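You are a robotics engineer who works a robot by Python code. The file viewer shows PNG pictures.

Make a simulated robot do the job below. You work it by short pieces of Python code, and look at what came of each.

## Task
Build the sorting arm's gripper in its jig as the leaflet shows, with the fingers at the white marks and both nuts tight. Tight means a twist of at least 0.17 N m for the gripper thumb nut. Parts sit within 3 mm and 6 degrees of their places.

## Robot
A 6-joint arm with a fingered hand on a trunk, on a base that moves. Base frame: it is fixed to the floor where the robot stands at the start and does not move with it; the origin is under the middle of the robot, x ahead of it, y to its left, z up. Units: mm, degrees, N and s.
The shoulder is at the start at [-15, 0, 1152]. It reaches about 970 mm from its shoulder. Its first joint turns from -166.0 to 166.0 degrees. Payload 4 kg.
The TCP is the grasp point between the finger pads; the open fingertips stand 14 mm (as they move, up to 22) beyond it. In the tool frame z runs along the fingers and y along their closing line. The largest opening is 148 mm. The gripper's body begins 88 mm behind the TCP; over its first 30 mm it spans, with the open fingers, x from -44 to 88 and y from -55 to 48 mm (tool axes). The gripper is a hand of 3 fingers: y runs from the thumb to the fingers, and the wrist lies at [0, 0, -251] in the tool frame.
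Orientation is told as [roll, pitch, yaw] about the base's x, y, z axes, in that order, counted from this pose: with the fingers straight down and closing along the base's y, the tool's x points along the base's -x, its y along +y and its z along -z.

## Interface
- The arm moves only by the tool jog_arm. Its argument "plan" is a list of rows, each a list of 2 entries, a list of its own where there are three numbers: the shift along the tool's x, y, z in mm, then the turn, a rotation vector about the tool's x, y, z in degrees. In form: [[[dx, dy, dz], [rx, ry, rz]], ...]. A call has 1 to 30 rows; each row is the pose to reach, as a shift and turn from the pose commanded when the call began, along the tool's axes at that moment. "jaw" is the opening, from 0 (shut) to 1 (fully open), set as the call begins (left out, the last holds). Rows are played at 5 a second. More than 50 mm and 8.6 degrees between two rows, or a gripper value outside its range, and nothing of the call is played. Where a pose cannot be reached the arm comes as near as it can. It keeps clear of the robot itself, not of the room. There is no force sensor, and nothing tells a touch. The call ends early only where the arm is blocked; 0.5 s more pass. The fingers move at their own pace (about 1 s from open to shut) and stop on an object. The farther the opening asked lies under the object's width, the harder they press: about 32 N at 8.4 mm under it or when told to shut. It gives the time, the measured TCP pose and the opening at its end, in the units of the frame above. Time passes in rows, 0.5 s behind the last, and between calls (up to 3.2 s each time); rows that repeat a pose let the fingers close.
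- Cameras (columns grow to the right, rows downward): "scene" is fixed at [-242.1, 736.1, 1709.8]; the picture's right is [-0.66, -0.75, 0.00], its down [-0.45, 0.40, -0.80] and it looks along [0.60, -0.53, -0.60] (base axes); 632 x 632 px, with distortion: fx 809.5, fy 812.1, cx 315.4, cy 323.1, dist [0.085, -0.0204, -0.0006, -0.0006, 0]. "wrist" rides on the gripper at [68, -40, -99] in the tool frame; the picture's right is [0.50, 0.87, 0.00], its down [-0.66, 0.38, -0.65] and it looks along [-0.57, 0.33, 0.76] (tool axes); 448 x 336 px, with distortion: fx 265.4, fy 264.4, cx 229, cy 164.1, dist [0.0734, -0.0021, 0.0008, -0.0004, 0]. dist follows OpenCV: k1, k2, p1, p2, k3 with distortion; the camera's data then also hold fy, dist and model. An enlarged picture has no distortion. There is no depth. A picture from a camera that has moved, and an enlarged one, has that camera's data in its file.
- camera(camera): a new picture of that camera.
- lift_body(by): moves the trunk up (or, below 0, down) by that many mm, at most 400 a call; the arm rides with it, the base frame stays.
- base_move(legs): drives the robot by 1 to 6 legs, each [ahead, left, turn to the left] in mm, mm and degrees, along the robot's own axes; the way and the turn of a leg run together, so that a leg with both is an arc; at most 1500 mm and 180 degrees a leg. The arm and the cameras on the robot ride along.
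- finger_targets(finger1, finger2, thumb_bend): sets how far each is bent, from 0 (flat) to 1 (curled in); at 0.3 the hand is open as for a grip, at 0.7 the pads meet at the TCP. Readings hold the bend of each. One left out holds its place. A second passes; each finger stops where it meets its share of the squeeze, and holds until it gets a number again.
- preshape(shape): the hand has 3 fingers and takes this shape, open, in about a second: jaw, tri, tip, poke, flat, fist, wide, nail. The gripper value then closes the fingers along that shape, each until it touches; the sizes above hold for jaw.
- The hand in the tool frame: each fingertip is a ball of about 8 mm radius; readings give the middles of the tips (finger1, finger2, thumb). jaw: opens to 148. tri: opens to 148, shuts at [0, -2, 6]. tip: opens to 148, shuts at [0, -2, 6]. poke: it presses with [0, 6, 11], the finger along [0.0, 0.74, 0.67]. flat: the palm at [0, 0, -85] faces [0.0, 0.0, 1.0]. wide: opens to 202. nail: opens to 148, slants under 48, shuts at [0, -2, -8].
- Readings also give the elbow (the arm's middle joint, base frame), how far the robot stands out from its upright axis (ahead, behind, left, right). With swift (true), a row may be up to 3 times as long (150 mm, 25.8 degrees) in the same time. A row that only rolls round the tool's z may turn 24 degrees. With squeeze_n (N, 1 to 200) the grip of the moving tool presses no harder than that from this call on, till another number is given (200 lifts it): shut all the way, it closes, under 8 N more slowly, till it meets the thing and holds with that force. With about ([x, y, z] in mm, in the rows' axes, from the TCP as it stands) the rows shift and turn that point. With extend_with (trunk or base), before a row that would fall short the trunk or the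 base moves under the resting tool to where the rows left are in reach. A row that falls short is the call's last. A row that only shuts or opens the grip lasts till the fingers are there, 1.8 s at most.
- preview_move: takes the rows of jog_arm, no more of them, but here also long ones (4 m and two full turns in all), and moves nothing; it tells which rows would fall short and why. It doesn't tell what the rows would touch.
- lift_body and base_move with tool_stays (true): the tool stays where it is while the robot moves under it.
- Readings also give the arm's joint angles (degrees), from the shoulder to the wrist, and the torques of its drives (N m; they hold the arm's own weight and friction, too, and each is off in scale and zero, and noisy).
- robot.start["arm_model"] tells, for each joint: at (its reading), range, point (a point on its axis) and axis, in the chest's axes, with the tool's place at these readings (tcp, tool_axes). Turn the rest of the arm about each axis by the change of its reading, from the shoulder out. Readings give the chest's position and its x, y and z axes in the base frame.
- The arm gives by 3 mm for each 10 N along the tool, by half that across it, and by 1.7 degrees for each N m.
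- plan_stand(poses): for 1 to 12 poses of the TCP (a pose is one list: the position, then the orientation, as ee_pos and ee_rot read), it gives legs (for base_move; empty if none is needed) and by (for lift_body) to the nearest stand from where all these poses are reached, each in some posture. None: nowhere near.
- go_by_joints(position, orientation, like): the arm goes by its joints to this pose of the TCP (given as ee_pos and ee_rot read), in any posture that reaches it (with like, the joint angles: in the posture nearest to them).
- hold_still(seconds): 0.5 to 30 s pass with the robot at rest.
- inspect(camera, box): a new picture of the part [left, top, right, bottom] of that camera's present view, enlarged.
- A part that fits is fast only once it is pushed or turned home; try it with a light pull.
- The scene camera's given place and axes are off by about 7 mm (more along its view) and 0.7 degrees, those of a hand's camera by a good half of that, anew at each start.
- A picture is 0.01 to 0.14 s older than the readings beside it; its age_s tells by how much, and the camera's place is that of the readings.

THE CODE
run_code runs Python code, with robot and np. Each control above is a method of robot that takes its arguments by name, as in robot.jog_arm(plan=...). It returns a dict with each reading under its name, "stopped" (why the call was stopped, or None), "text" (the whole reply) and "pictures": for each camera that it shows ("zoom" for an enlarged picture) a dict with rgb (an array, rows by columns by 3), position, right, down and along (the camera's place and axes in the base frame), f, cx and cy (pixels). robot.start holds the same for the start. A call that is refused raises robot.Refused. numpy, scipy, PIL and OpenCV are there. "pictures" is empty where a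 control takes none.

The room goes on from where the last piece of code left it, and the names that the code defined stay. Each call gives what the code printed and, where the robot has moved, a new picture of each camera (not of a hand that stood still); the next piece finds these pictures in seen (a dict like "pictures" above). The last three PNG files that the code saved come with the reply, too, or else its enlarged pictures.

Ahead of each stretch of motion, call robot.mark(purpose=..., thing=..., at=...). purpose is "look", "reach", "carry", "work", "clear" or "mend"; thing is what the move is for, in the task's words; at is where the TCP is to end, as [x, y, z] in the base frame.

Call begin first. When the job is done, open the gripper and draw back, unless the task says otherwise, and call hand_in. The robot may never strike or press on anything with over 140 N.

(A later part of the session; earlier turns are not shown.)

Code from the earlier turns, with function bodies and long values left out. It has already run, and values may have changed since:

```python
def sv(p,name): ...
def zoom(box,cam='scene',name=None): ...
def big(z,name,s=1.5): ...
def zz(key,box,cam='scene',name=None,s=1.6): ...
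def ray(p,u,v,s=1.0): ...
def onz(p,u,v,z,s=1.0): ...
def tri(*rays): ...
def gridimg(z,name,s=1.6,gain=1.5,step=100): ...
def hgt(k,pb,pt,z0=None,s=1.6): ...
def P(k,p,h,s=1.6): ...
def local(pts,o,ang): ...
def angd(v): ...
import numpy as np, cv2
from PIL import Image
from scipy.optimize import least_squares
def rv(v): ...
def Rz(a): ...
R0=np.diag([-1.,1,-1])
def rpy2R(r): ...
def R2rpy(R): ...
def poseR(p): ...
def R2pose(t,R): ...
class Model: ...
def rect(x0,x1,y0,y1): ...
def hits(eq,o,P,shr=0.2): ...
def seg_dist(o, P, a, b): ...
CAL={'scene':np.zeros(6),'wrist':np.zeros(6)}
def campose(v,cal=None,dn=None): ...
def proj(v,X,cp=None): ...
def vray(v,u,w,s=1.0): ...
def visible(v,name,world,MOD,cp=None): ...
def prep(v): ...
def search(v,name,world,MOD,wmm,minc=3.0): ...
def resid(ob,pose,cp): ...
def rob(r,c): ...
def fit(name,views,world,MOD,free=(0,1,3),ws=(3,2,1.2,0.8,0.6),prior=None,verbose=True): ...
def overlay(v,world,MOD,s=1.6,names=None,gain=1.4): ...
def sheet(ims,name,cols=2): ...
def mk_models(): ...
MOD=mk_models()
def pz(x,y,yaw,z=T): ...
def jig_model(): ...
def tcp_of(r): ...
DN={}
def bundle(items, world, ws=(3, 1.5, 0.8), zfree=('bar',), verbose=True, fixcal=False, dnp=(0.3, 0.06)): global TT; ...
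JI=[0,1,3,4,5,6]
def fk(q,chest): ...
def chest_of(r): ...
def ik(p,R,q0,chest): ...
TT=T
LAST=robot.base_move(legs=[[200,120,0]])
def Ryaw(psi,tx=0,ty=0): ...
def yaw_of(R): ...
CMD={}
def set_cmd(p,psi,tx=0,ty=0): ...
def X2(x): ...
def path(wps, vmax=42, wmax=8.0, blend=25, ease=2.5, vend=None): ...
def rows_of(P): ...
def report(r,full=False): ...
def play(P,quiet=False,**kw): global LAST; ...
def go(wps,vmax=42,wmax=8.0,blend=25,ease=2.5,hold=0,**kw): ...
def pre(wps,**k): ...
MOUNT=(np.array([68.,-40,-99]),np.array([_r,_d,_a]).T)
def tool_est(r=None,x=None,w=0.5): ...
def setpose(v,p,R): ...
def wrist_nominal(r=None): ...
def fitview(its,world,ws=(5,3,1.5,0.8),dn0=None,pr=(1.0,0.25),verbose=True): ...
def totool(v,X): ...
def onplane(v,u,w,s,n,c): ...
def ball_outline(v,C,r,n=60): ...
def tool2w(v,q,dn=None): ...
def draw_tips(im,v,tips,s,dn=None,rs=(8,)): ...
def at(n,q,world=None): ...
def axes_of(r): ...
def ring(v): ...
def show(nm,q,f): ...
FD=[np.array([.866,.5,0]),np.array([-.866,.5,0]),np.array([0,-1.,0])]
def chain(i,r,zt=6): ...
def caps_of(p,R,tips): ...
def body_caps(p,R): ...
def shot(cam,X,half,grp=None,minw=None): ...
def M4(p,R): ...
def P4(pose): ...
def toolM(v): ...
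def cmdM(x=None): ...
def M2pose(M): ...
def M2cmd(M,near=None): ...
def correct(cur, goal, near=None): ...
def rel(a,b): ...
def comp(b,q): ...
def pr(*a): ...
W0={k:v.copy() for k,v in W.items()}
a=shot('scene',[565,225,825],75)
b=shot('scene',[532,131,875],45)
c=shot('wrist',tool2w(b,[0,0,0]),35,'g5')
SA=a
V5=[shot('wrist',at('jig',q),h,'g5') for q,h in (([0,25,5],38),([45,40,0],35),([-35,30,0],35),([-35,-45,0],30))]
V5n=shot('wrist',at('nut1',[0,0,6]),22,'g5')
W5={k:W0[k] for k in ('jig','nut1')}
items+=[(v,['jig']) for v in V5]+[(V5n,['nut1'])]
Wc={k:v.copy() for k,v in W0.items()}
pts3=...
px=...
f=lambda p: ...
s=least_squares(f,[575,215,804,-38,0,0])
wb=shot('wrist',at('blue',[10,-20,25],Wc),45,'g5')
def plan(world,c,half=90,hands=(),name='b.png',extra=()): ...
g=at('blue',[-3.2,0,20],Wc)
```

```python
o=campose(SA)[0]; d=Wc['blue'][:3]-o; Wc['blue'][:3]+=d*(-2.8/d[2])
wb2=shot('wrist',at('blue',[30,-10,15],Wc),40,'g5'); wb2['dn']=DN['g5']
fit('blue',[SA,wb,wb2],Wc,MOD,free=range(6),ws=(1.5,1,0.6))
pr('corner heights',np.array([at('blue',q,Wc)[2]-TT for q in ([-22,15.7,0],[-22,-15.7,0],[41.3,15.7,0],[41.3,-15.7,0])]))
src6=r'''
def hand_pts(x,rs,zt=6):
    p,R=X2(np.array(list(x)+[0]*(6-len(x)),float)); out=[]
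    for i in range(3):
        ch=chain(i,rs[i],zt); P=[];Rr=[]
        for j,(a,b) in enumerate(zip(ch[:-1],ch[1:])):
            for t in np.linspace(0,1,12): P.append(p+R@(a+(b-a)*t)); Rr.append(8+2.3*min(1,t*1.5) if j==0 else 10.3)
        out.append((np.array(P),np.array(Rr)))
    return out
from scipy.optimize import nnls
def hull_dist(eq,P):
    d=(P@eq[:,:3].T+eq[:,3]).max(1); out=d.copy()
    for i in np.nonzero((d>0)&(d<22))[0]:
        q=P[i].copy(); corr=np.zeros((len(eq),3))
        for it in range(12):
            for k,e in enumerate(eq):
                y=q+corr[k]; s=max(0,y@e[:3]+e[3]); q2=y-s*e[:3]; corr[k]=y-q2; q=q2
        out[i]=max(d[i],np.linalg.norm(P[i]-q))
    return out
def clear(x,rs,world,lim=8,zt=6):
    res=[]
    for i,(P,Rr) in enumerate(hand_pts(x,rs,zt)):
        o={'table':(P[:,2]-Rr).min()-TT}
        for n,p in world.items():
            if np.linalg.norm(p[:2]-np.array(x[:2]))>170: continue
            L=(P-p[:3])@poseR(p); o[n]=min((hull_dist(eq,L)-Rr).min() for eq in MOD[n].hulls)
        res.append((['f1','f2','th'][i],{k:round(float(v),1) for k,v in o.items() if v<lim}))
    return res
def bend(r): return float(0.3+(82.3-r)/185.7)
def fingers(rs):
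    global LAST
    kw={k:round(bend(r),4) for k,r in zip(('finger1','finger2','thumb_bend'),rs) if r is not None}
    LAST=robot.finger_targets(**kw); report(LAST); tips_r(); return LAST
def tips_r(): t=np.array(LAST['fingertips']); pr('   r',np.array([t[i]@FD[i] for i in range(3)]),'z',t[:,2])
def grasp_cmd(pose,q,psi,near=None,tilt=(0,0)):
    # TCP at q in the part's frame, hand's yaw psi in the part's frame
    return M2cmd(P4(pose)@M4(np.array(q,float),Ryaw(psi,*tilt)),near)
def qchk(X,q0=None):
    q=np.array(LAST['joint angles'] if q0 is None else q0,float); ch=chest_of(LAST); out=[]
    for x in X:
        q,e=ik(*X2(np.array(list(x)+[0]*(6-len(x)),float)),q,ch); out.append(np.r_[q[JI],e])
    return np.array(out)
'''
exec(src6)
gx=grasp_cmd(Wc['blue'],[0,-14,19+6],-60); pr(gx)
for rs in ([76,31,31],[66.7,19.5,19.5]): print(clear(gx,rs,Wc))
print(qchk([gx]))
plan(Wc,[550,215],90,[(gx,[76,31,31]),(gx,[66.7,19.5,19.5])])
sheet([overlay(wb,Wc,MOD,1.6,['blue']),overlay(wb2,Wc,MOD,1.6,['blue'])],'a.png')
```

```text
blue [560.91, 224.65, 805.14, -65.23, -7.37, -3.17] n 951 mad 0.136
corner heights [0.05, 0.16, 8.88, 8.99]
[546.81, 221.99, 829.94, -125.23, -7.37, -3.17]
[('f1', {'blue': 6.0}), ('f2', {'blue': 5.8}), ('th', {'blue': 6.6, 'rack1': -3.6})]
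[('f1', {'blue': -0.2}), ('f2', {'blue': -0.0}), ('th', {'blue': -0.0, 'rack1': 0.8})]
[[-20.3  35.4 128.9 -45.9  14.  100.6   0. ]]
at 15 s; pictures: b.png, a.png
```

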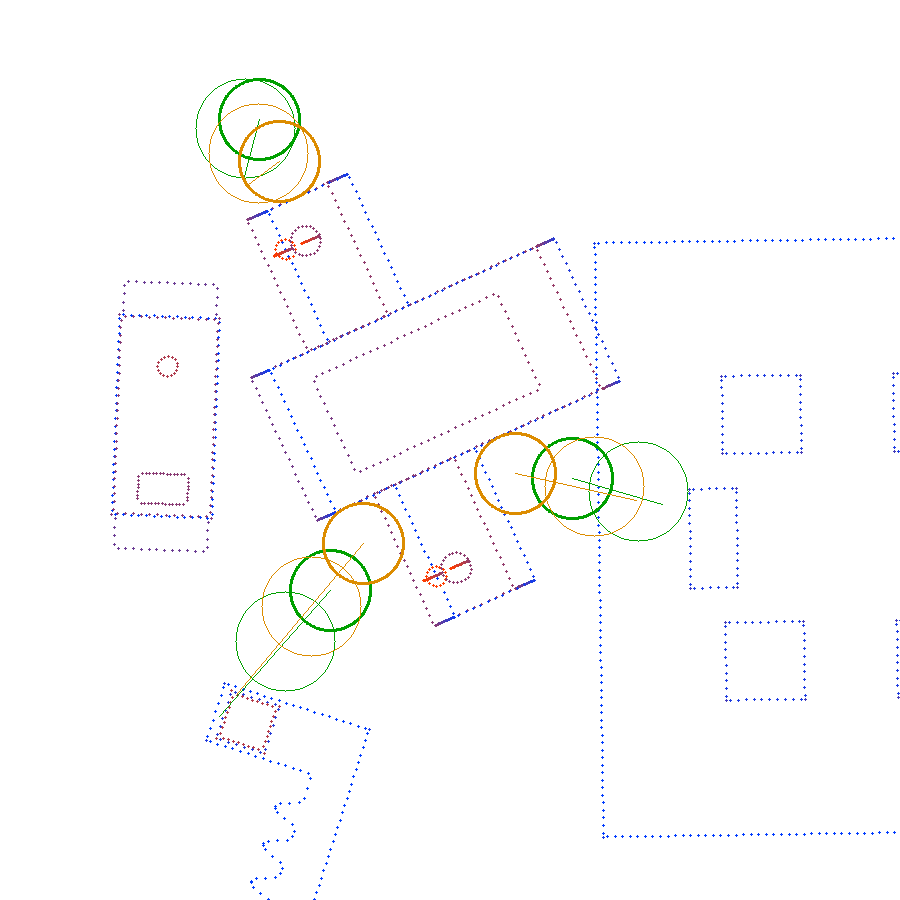

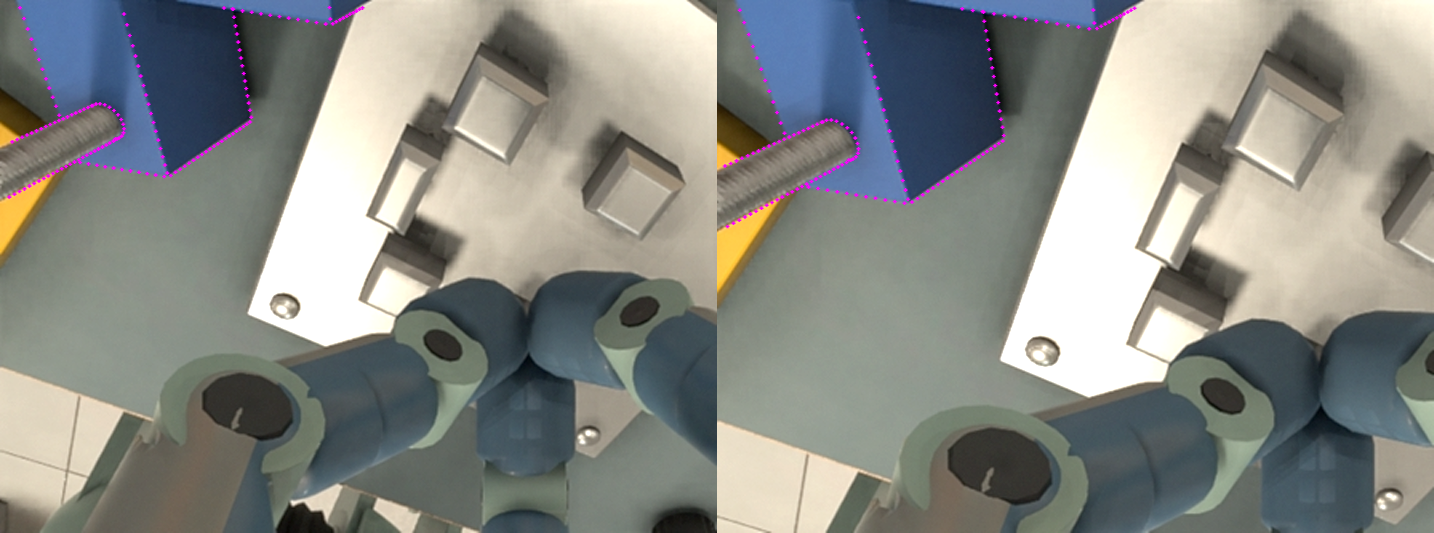

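```python
gx=grasp_cmd(Wc['blue'],[31.4,0,17+6],90,near=25); pr(gx)
for rs in ([70,70,70],[70,70,40],[60.85,60.85,17.9]): print(clear(gx,rs,Wc,lim=12))
up=gx.copy(); up[:3]+=poseR(Wc['blue'])@[0,0,72]; pr(up); print(clear(up,[70,70,70],Wc,lim=25))
c=CMD['x']; w1=[c[0]+4,c[1]+6,905,c[3]+32,0,0]
P=path([w1,up,gx],blend=12); print(qchk(P[::4]))
```

```text
[572.67, 199.37, 832.29, 24.77, -7.37, -3.17]
[('f1', {'table': 11.7, 'blue': 6.7}), ('f2', {'table': 11.3, 'blue': 6.7}), ('th', {})]
[('f1', {'table': 11.7, 'blue': 6.7}), ('f2', {'table': 11.3, 'blue': 6.7}), ('th', {})]
[('f1', {'blue': -0.0}), ('f2', {'table': 12.0, 'blue': -0.0}), ('th', {'blue': 0.0, 'jig': 11.5})]
[568.7, 208.6, 903.59, 24.77, -7.37, -3.17]
[('f1', {'blue': 18.7}), ('f2', {'blue': 18.7}), ('th', {})]
[[ -1.4  27.9 134.5  -0.7  11.8  88.8   0. ]
 [ -2.5  21.9 134.3  -1.2  18.   61.7   0. ]
 [ -5.3  21.4 133.4  -5.7  19.1  37.8   0. ]
 [ -8.2  22.  132.4 -10.7  19.5  14.5   0. ]
 [-11.   22.7 131.2 -15.4  20.3  -9.2   0. ]
 [-13.7  23.4 129.8 -19.6  21.4 -33.5   0. ]
 [-16.2  24.4 128.3 -23.2  22.6 -58.6   0. ]
 [-16.2  34.3 126.1 -36.7  16.1 -62.9   0. ]]
at 15 s; pictures: none, as the robot has not moved
```

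```python
robot.mark(purpose='mend',thing='blue holder that slipped out',at=gx[:3].tolist())
w1=[c[0]+3,c[1]+4,905,c[3]+32,0,0]
go([w1],ease=1.5)
go([up+[0,0,2,0,0,0],gx],blend=8,jaw=0.84)
a=shot('wrist',at('blue',[5,0,25],Wc),65,'g6'); b=shot('scene',at('blue',[10,0,35],Wc),70)
fitview([(a,['blue'])],Wc,ws=(3,1.5,0.8))
sheet([draw_tips(overlay(a,Wc,MOD,1.9,['blue']),a,a['tips'],1.9),draw_tips(overlay(b,Wc,MOD,1.3,['blue']),b,b['tips'],1.3,DN['g6'])],'a.png')
pr(M2pose(np.linalg.inv(P4(Wc['blue']))@toolM(a)@M4([0,0,0],R0)))
```

```text
t 16.3 stopped None cmd [ 534.3   135.02  905.   -146.98    0.      0.  ] dpos [-0.9   2.48  0.8 ] drot [-0.11 -0.19  0.28]
   gap 0.1 jaw bend [0.7, 0.7, 0.7] tips [[5.8, 4.0, 5.3], [-4.5, 3.7, 7.6], [0.1, -4.6, 5.7]] q [-2.4, 20.5, 0.0, 134.6, -1.2, 19.0, 60.4] tq [-0.05, -11.95, -0.08, -3.94, 0.08, 0.13, -0.02]
t 21.9 stopped None cmd [572.67 199.37 832.29  24.77  -7.37  -3.17] dpos [-0.17  0.53 -0.09] drot [-0.07 -0.04  0.14]
   gap 122.8 jaw bend [0.37, 0.36, 0.37] tips [[59.6, 35.3, 6.0], [-60.7, 34.9, 6.0], [-0.5, -70.5, 6.2]] q [-16.2, 35.7, 0.0, 125.5, -38.2, 15.7, -61.4] tq [-0.88, -15.72, 0.0, -2.83, -0.06, 0.07, -0.03]
view offset [0.72, 0.14, 0.07, 0.02, 0.09, -0.12] [('blue', 649, 0.17)]
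[31.3, 0.74, 23.04, 89.96, -0.07, 0.01]
at 22 s; pictures: scene, wrist, a.png
```

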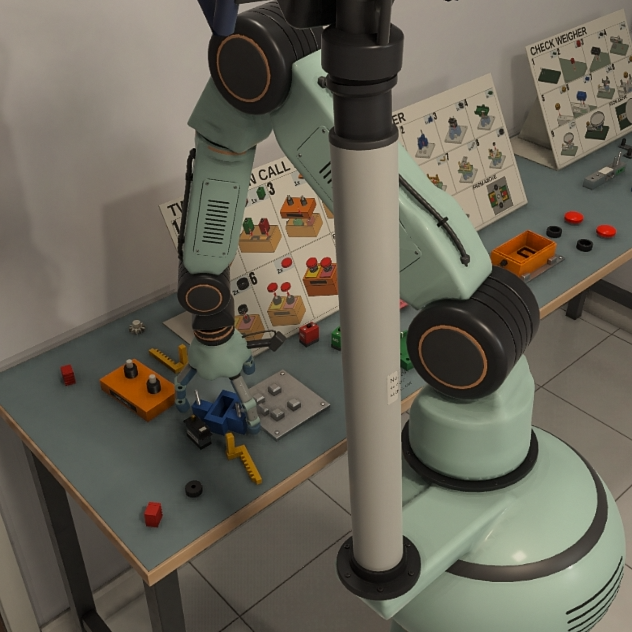

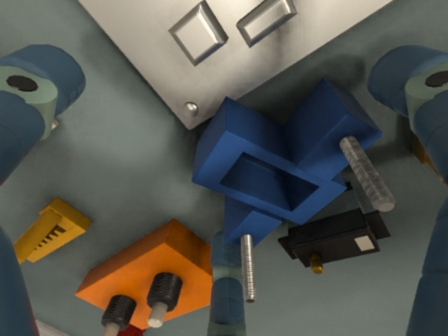

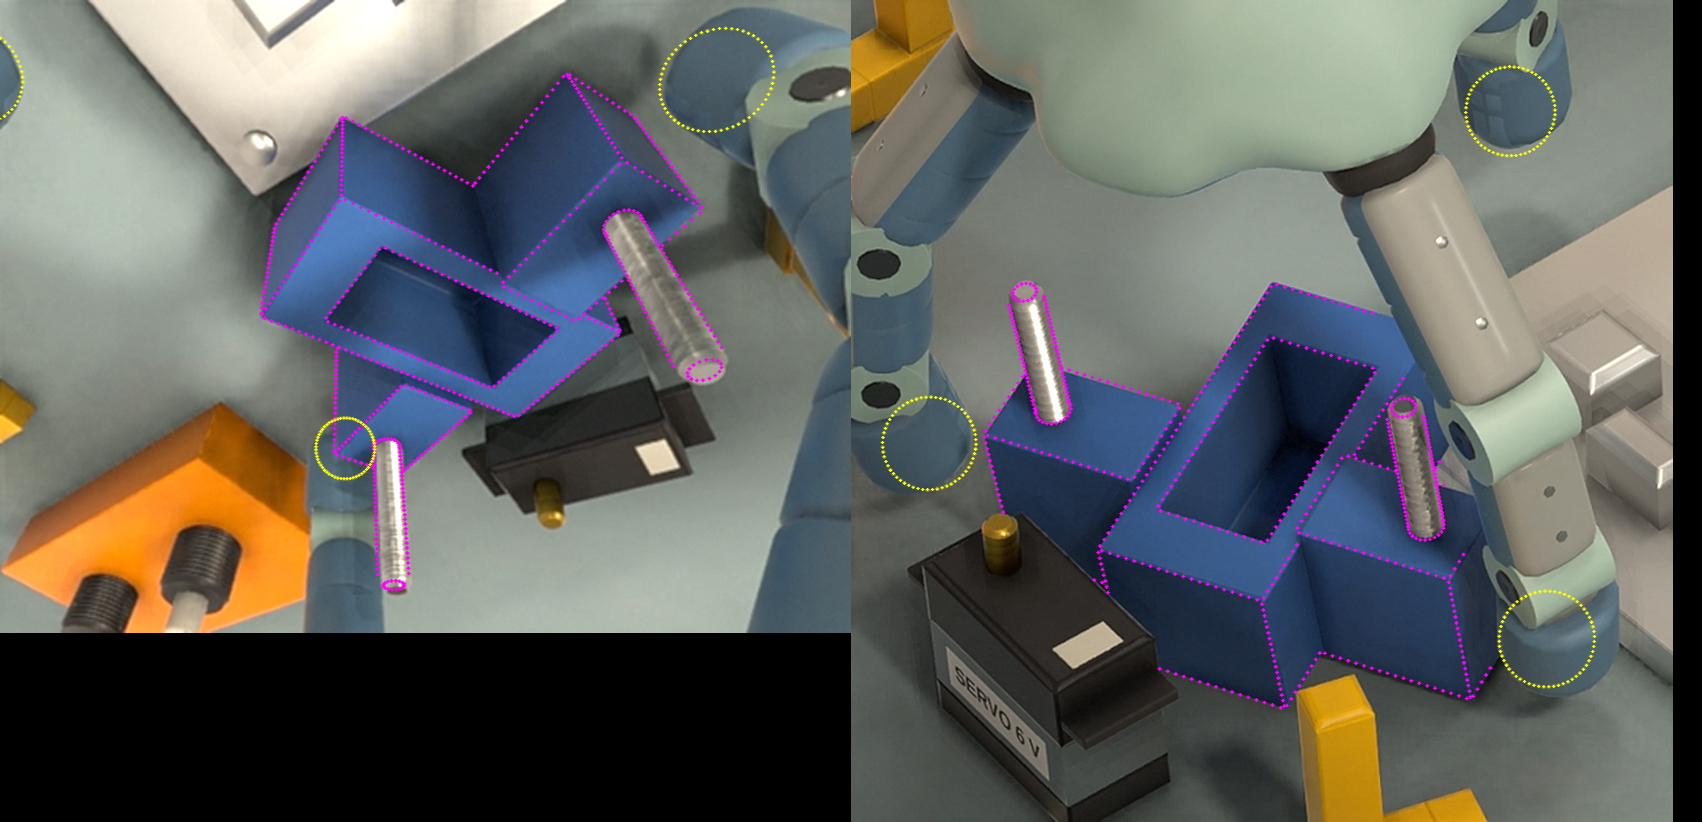

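```python
V6=a
x=CMD['x'].copy(); x[:3]+=poseR(Wc['blue'])@[0,-0.6,0]
play([x],squeeze_n=24)
fingers([53,53,16])
def inhand(name,views,free=range(6),ws=(2.5,1.2,0.7),world=None):
    w=Wc if world is None else world
    fit(name,views,w,MOD,free=free,ws=ws)
    v=[q for q in views if q['cam']=='wrist'][0]
    G=np.linalg.inv(toolM(v))@P4(w[name]); pr('  tool in part',M2pose(np.linalg.inv(G)@M4([0,0,0],R0))); return G
def pair(name,q,hw,hs,grp,dn=None):
    a=shot('wrist',at(name,q,Wc),hw,grp); b=shot('scene',at(name,q,Wc),hs)
    a['dn']=np.zeros(6) if dn is None else dn
    return a,b
def show2(a,b,names,fn='a.png',sa=1.9,sb=1.3):
    sheet([draw_tips(overlay(a,Wc,MOD,sa,names),a,a['tips'],sa),draw_tips(overlay(b,Wc,MOD,sb,names),b,b['tips'],sb,a.get('dn'))],fn)
a,b=pair('blue',[10,0,30],65,70,'g7',DN['g6'])
G=inhand('blue',[a,b]); show2(a,b,['blue'])
```

```text
t 22.4 stopped None cmd [572.13 199.12 832.29  24.77  -7.37  -3.17] dpos [-0.53  1.68  1.01] drot [-0.11  0.05 -0.06]
   gap 122.8 jaw bend [0.37, 0.36, 0.37] tips [[59.6, 35.3, 6.0], [-60.7, 34.9, 6.0], [-0.5, -70.5, 6.2]] q [-16.2, 35.6, 0.0, 125.7, -38.7, 15.6, -61.0] tq [-0.1, -15.77, -0.12, -2.95, -0.04, 0.11, -0.02]
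t 23.6 stopped None cmd [572.13 199.12 832.29  24.77  -7.37  -3.17] dpos [-0.43  1.68  0.91] drot [-0.11  0.05  0.04]
   gap 54.3 fingers bend [0.43, 0.44, 0.65] tips [[50.6, 28.2, 5.6], [-50.9, 27.8, 5.3], [0.2, -18.6, 6.8]] q [-16.2, 35.6, 0.0, 125.7, -38.8, 15.6, -60.8] tq [-0.41, -15.81, -0.04, -2.95, 0.02, 0.16, -0.01]
   r [57.92, 57.98, 18.6] z [5.6, 5.3, 6.8]
blue [561.46, 222.77, 807.28, -64.96, -7.65, -3.12] n 1067 mad 0.199
  tool in part [28.67, 0.35, 21.65, 89.64, 0.04, 0.25]
at 24 s; pictures: scene, wrist, a.png
```

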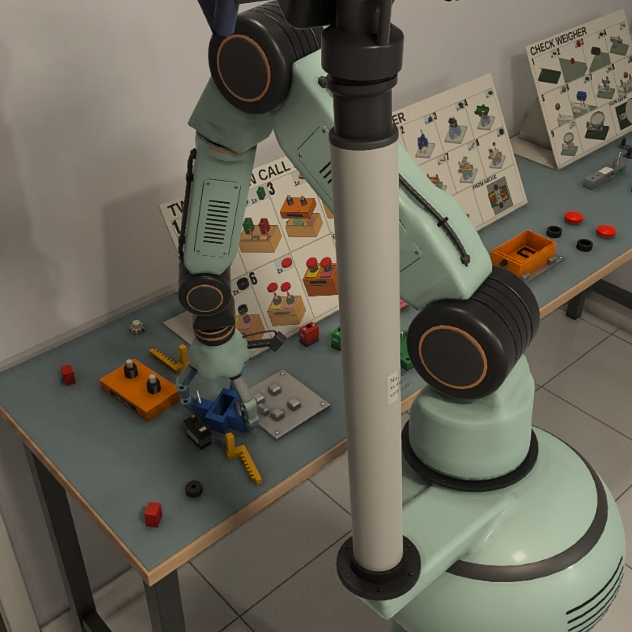

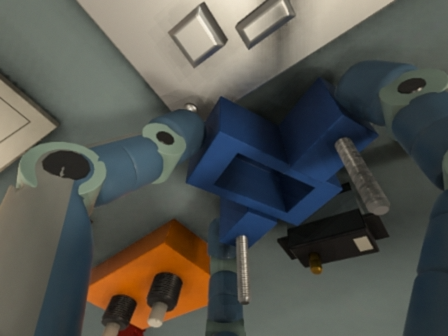

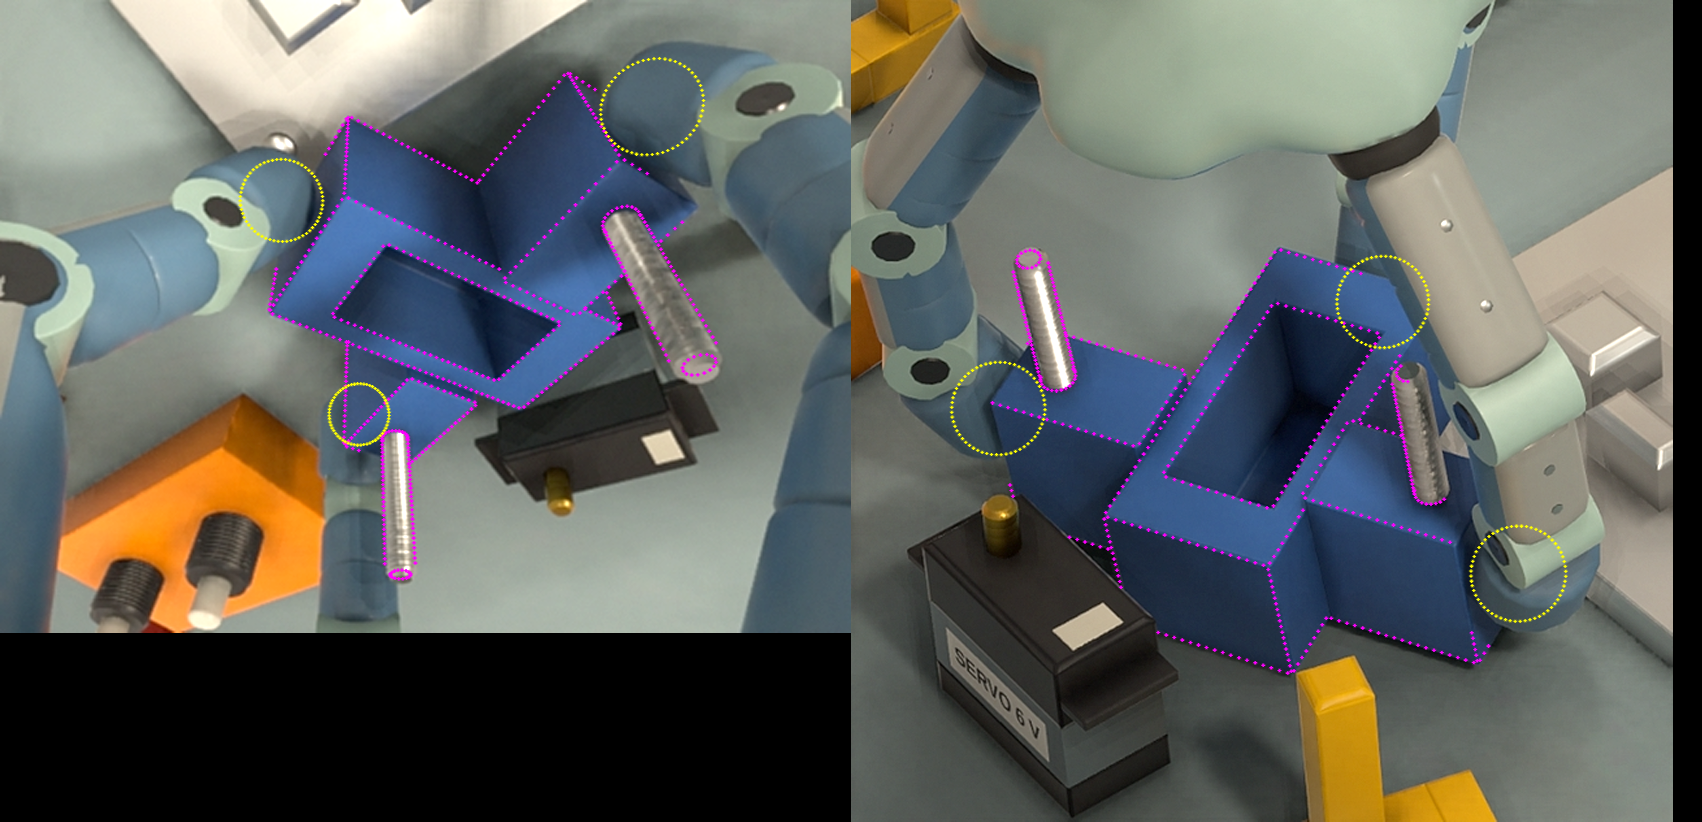

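```python
robot.mark(purpose='mend',thing='blue holder that slipped out',at=[533,104,838])
x=CMD['x'].copy(); x[2]+=28; x[1]-=3
def predict(name,G): Wc[name]=M2pose(M4(*tool_est())@G)
go([x],vmax=14); tips_r(); predict('blue',G)
a,b=pair('blue',[10,0,30],65,70,'g8',DN['g6'])
G=inhand('blue',[a,b]); show2(a,b,['blue'])
```

```text
t 24.9 stopped None cmd [572.13 196.12 860.29  24.77  -7.37  -3.17] dpos [-1.33  0.98  0.71] drot [-0.16  0.14 -0.06]
   gap 53.4 fingers bend [0.43, 0.43, 0.65] tips [[51.6, 27.8, 6.1], [-49.8, 29.5, 7.3], [0.0, -16.8, 6.1]] q [-15.9, 31.1, 0.0, 126.7, -32.1, 18.4, -68.1] tq [-0.77, -14.73, -0.35, -3.66, 0.09, 0.24, -0.05]
   r [58.59, 57.88, 16.8] z [6.1, 7.3, 6.1]
blue [560.4, 219.2, 834.11, -64.28, -10.76, -3.97] n 1130 mad 0.184
  tool in part [30.11, 0.42, 21.07, 88.89, 0.56, 3.42]
at 25 s; pictures: scene, wrist, a.png
```

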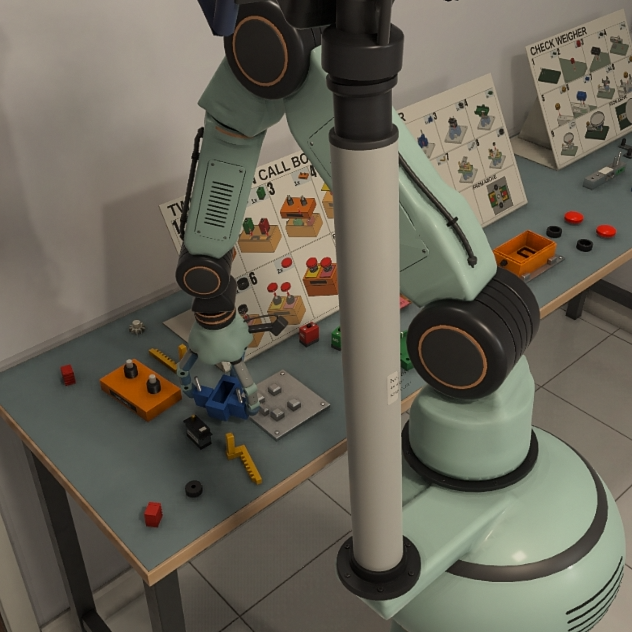

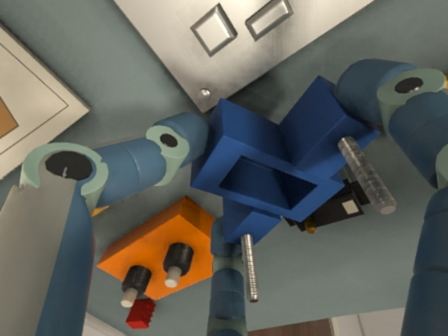

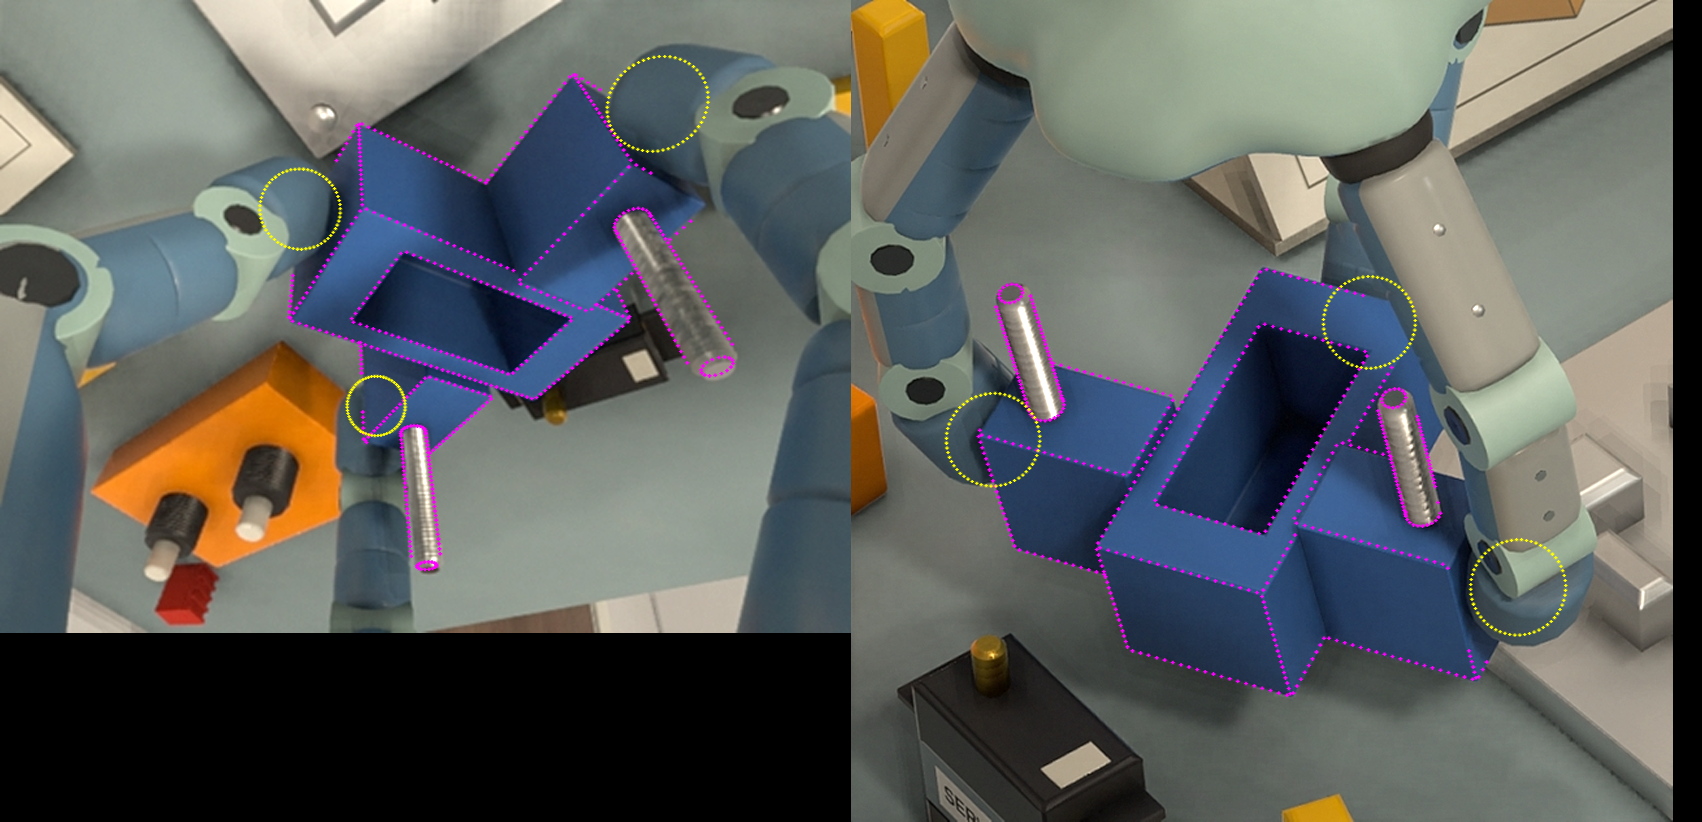

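```python
robot.mark(purpose='carry',thing='blue holder of the gripper',at=[533,105,832])
goal=comp(Wc['jig'],[0,0,19,0]); x=M2cmd(P4(goal)@np.linalg.inv(G)); pr(x); print(qchk([x]))
m=x.copy(); m[2]+=9; m[1]+=12
go([m,x],vmax=28,blend=10); tips_r(); predict('blue',G)
a,b=pair('blue',[10,0,20],65,75,'g9',DN['g6'])
aj=[shot('wrist',at('jig',q,Wc),30,'g9') for q in ([55,-45,0],[55,45,0])]
fitview([(v,['jig']) for v in [a]+aj],Wc,ws=(2,1.2,0.7),pr=(0.7,0.1))
predict('blue',G); G=inhand('blue',[a,b]); show2(a,b,['blue','jig']); pr('rel',rel(Wc['blue'],Wc['jig']))
```

```text
[533.58, 105.07, 849.47, -0.26, 3.43, -0.51]
[[   5.3   30.3  134.1   22.5   10.5 -117.     0. ]]
t 26.5 stopped None cmd [533.58 105.07 849.47  -0.26   3.43  -0.51] dpos [ 0.12  1.13 -0.17] drot [-0.03  0.19  0.08]
   gap 53.4 fingers bend [0.43, 0.43, 0.65] tips [[51.6, 27.8, 6.1], [-49.8, 29.5, 7.3], [0.0, -16.8, 6.1]] q [5.1, 30.0, 0.0, 133.8, 20.3, 11.2, -114.7] tq [-0.53, -14.59, -0.11, -2.39, 0.04, 0.01, 0.01]
   r [58.59, 57.88, 16.8] z [6.1, 7.3, 6.1]
view offset [-0.1, 0.1, 0.06, -0.03, -0.01, 0.03] [('jig', 132, 0.17), ('jig', 134, 0.16), ('jig', 20, 0.04)]
blue [533.22, 136.2, 827.8, -89.23, -0.44, 0.1] n 1034 mad 0.155
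  tool in part [30.64, -0.12, 21.4, 89.04, 0.56, 3.82]
rel [-1.03, 0.51, 18.41, -0.07, -0.1, -0.44]
at 27 s; pictures: scene, wrist, a.png
```

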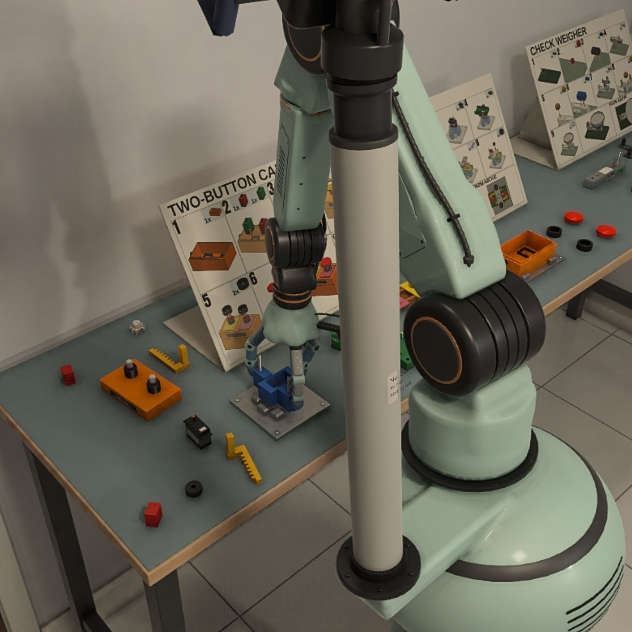

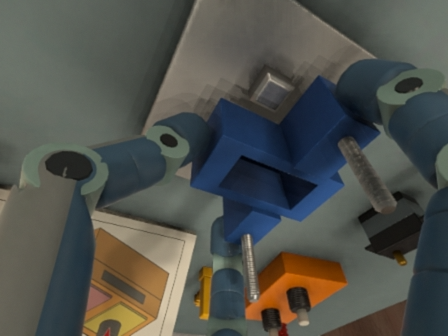

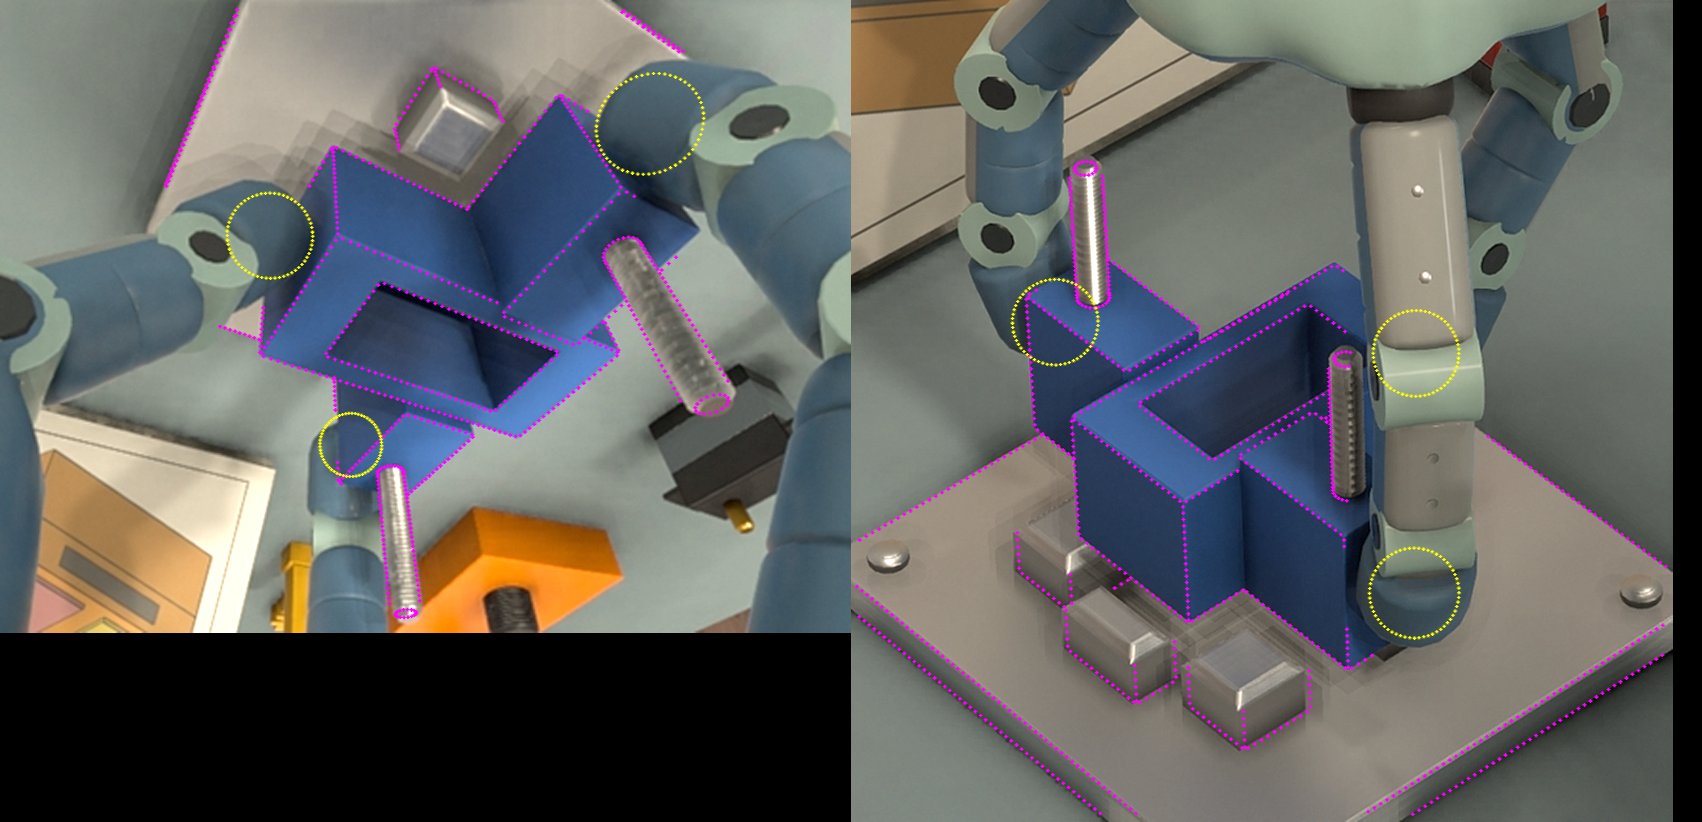

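```python
x1=correct(Wc['blue'],comp(Wc['jig'],[-0.3,0.25,15,0])); x2=correct(Wc['blue'],comp(Wc['jig'],[-0.3,0.25,0.2,0]))
go([x1,x2],vmax=6,blend=2,ease=1.5); tips_r(); predict('blue',G)
a,b=pair('blue',[10,0,20],65,75,'g10',DN['g9'])
fitview([(a,['jig'])],Wc,ws=(1.2,0.7),pr=(0.5,0.06))
G=inhand('blue',[a,b]); show2(a,b,['blue','jig']); pr('rel',rel(Wc['blue'],Wc['jig']))
```

```text
t 27.9 stopped None cmd [533.34 104.17 831.02  -0.19   3.88  -0.6 ] dpos [0.66 0.63 0.48] drot [-0.18  0.09  0.11]
   gap 53.5 fingers bend [0.43, 0.43, 0.65] tips [[51.6, 27.8, 6.1], [-49.1, 29.2, 7.1], [0.0, -16.8, 6.1]] q [5.5, 33.1, 0.0, 133.4, 29.3, 8.7, -124.1] tq [0.48, -14.3, -0.2, -2.3, 0.03, -0.09, 0.01]
   r [58.59, 57.12, 16.8] z [6.1, 7.1, 6.1]
view offset [0.15, 0.33, 0.57, 0.0, -0.01, 0.01] [('jig', 155, 0.19)]
blue [533.46, 135.5, 810.2, -89.3, -0.3, -0.19] n 957 mad 0.149
  tool in part [30.8, 0.05, 21.48, 89.16, 0.42, 4.08]
rel [-0.32, 0.74, 0.8, -0.14, 0.18, -0.3]
at 28 s; pictures: scene, wrist, a.png
```

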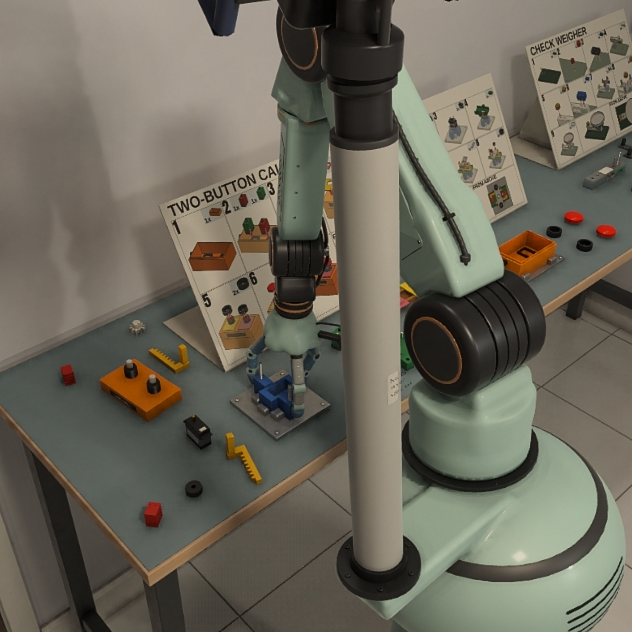

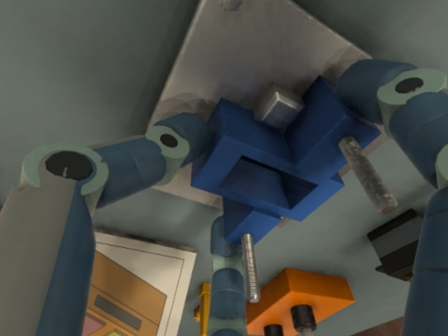

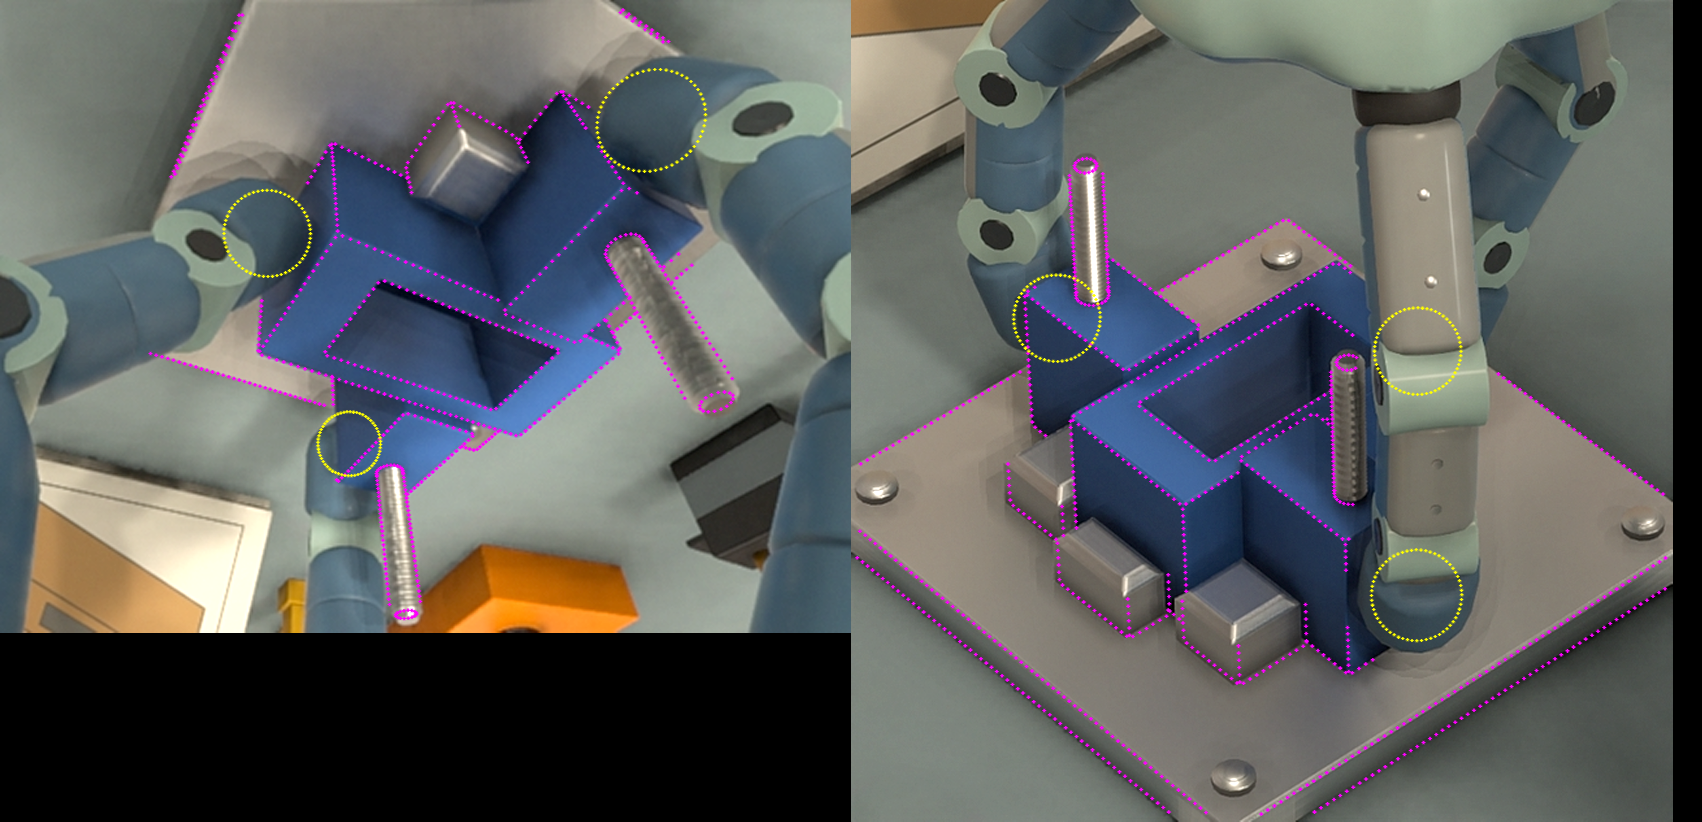

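```python
c=CMD['x'].copy()
robot.mark(purpose='clear',thing='blue holder of the gripper',at=[c[0],c[1]+8,900])
P=path([[c[0],c[1]+2,870,c[3],2,0],[c[0],c[1]+8,902,c[3]-6,0,0]],vmax=32,ease=1.8,blend=10)
play([c]+P,jaw=0.82)
sb=shot('scene',at('blue',[10,0,25],Wc),62)
Wc['blue'][2]=Wc['jig'][2]; Wc['blue'][4:]=0
wa=shot('wrist',at('blue',[10,0,25],Wc),60,'g11')
W0['blue#j']=Wc['blue'].copy(); MOD['blue#j']=MOD['blue']
fitview([(wa,['jig','blue'])],Wc,ws=(2,1.2,0.7),pr=(0.7,0.1))
fit('blue',[sb,wa],Wc,MOD,free=range(6),ws=(1.2,0.7)); pr('rel',rel(Wc['blue'],Wc['jig']))
gx=grasp_cmd(Wc['servo'],[6.8,0,25.5+6],150,near=-32); pr(gx)
print(clear(gx,[38,38,38],Wc,lim=12)); print(clear(gx,[20.8,31.5,20.8],Wc,lim=12))
show2(wa,sb,['blue','jig'])
```

```text
t 30.1 stopped None cmd [533.34 112.17 902.    -6.19   0.     0.  ] dpos [-0.64  0.63  1.2 ] drot [ 0.1  -0.01  0.19]
   gap 124.7 jaw bend [0.37, 0.37, 0.36] tips [[60.6, 34.5, 6.2], [-58.8, 33.9, 6.4], [0.1, -68.4, 5.7]] q [1.7, 20.9, 0.0, 134.6, 0.5, 18.7, -86.0] tq [0.19, -12.17, -0.01, -4.04, 0.11, 0.14, -0.05]
view offset [-0.08, -0.55, -0.25, 0.04, 0.03, 0.07] [('jig', 294, 0.2), ('blue', 625, 0.22)]
blue [533.39, 135.59, 809.92, -89.53, -0.24, 0.18] n 1119 mad 0.136
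rel [-0.42, 0.67, 0.53, -0.37, -0.19, -0.24]
[559.89, 271.7, 833.81, -32.24, 0.0, 0.0]
[('f1', {}), ('f2', {'servo': 6.5}), ('th', {})]
[('f1', {'servo': 0.0}), ('f2', {'servo': -0.0}), ('th', {'servo': 0.0})]
at 30 s; pictures: scene, wrist, a.png
```

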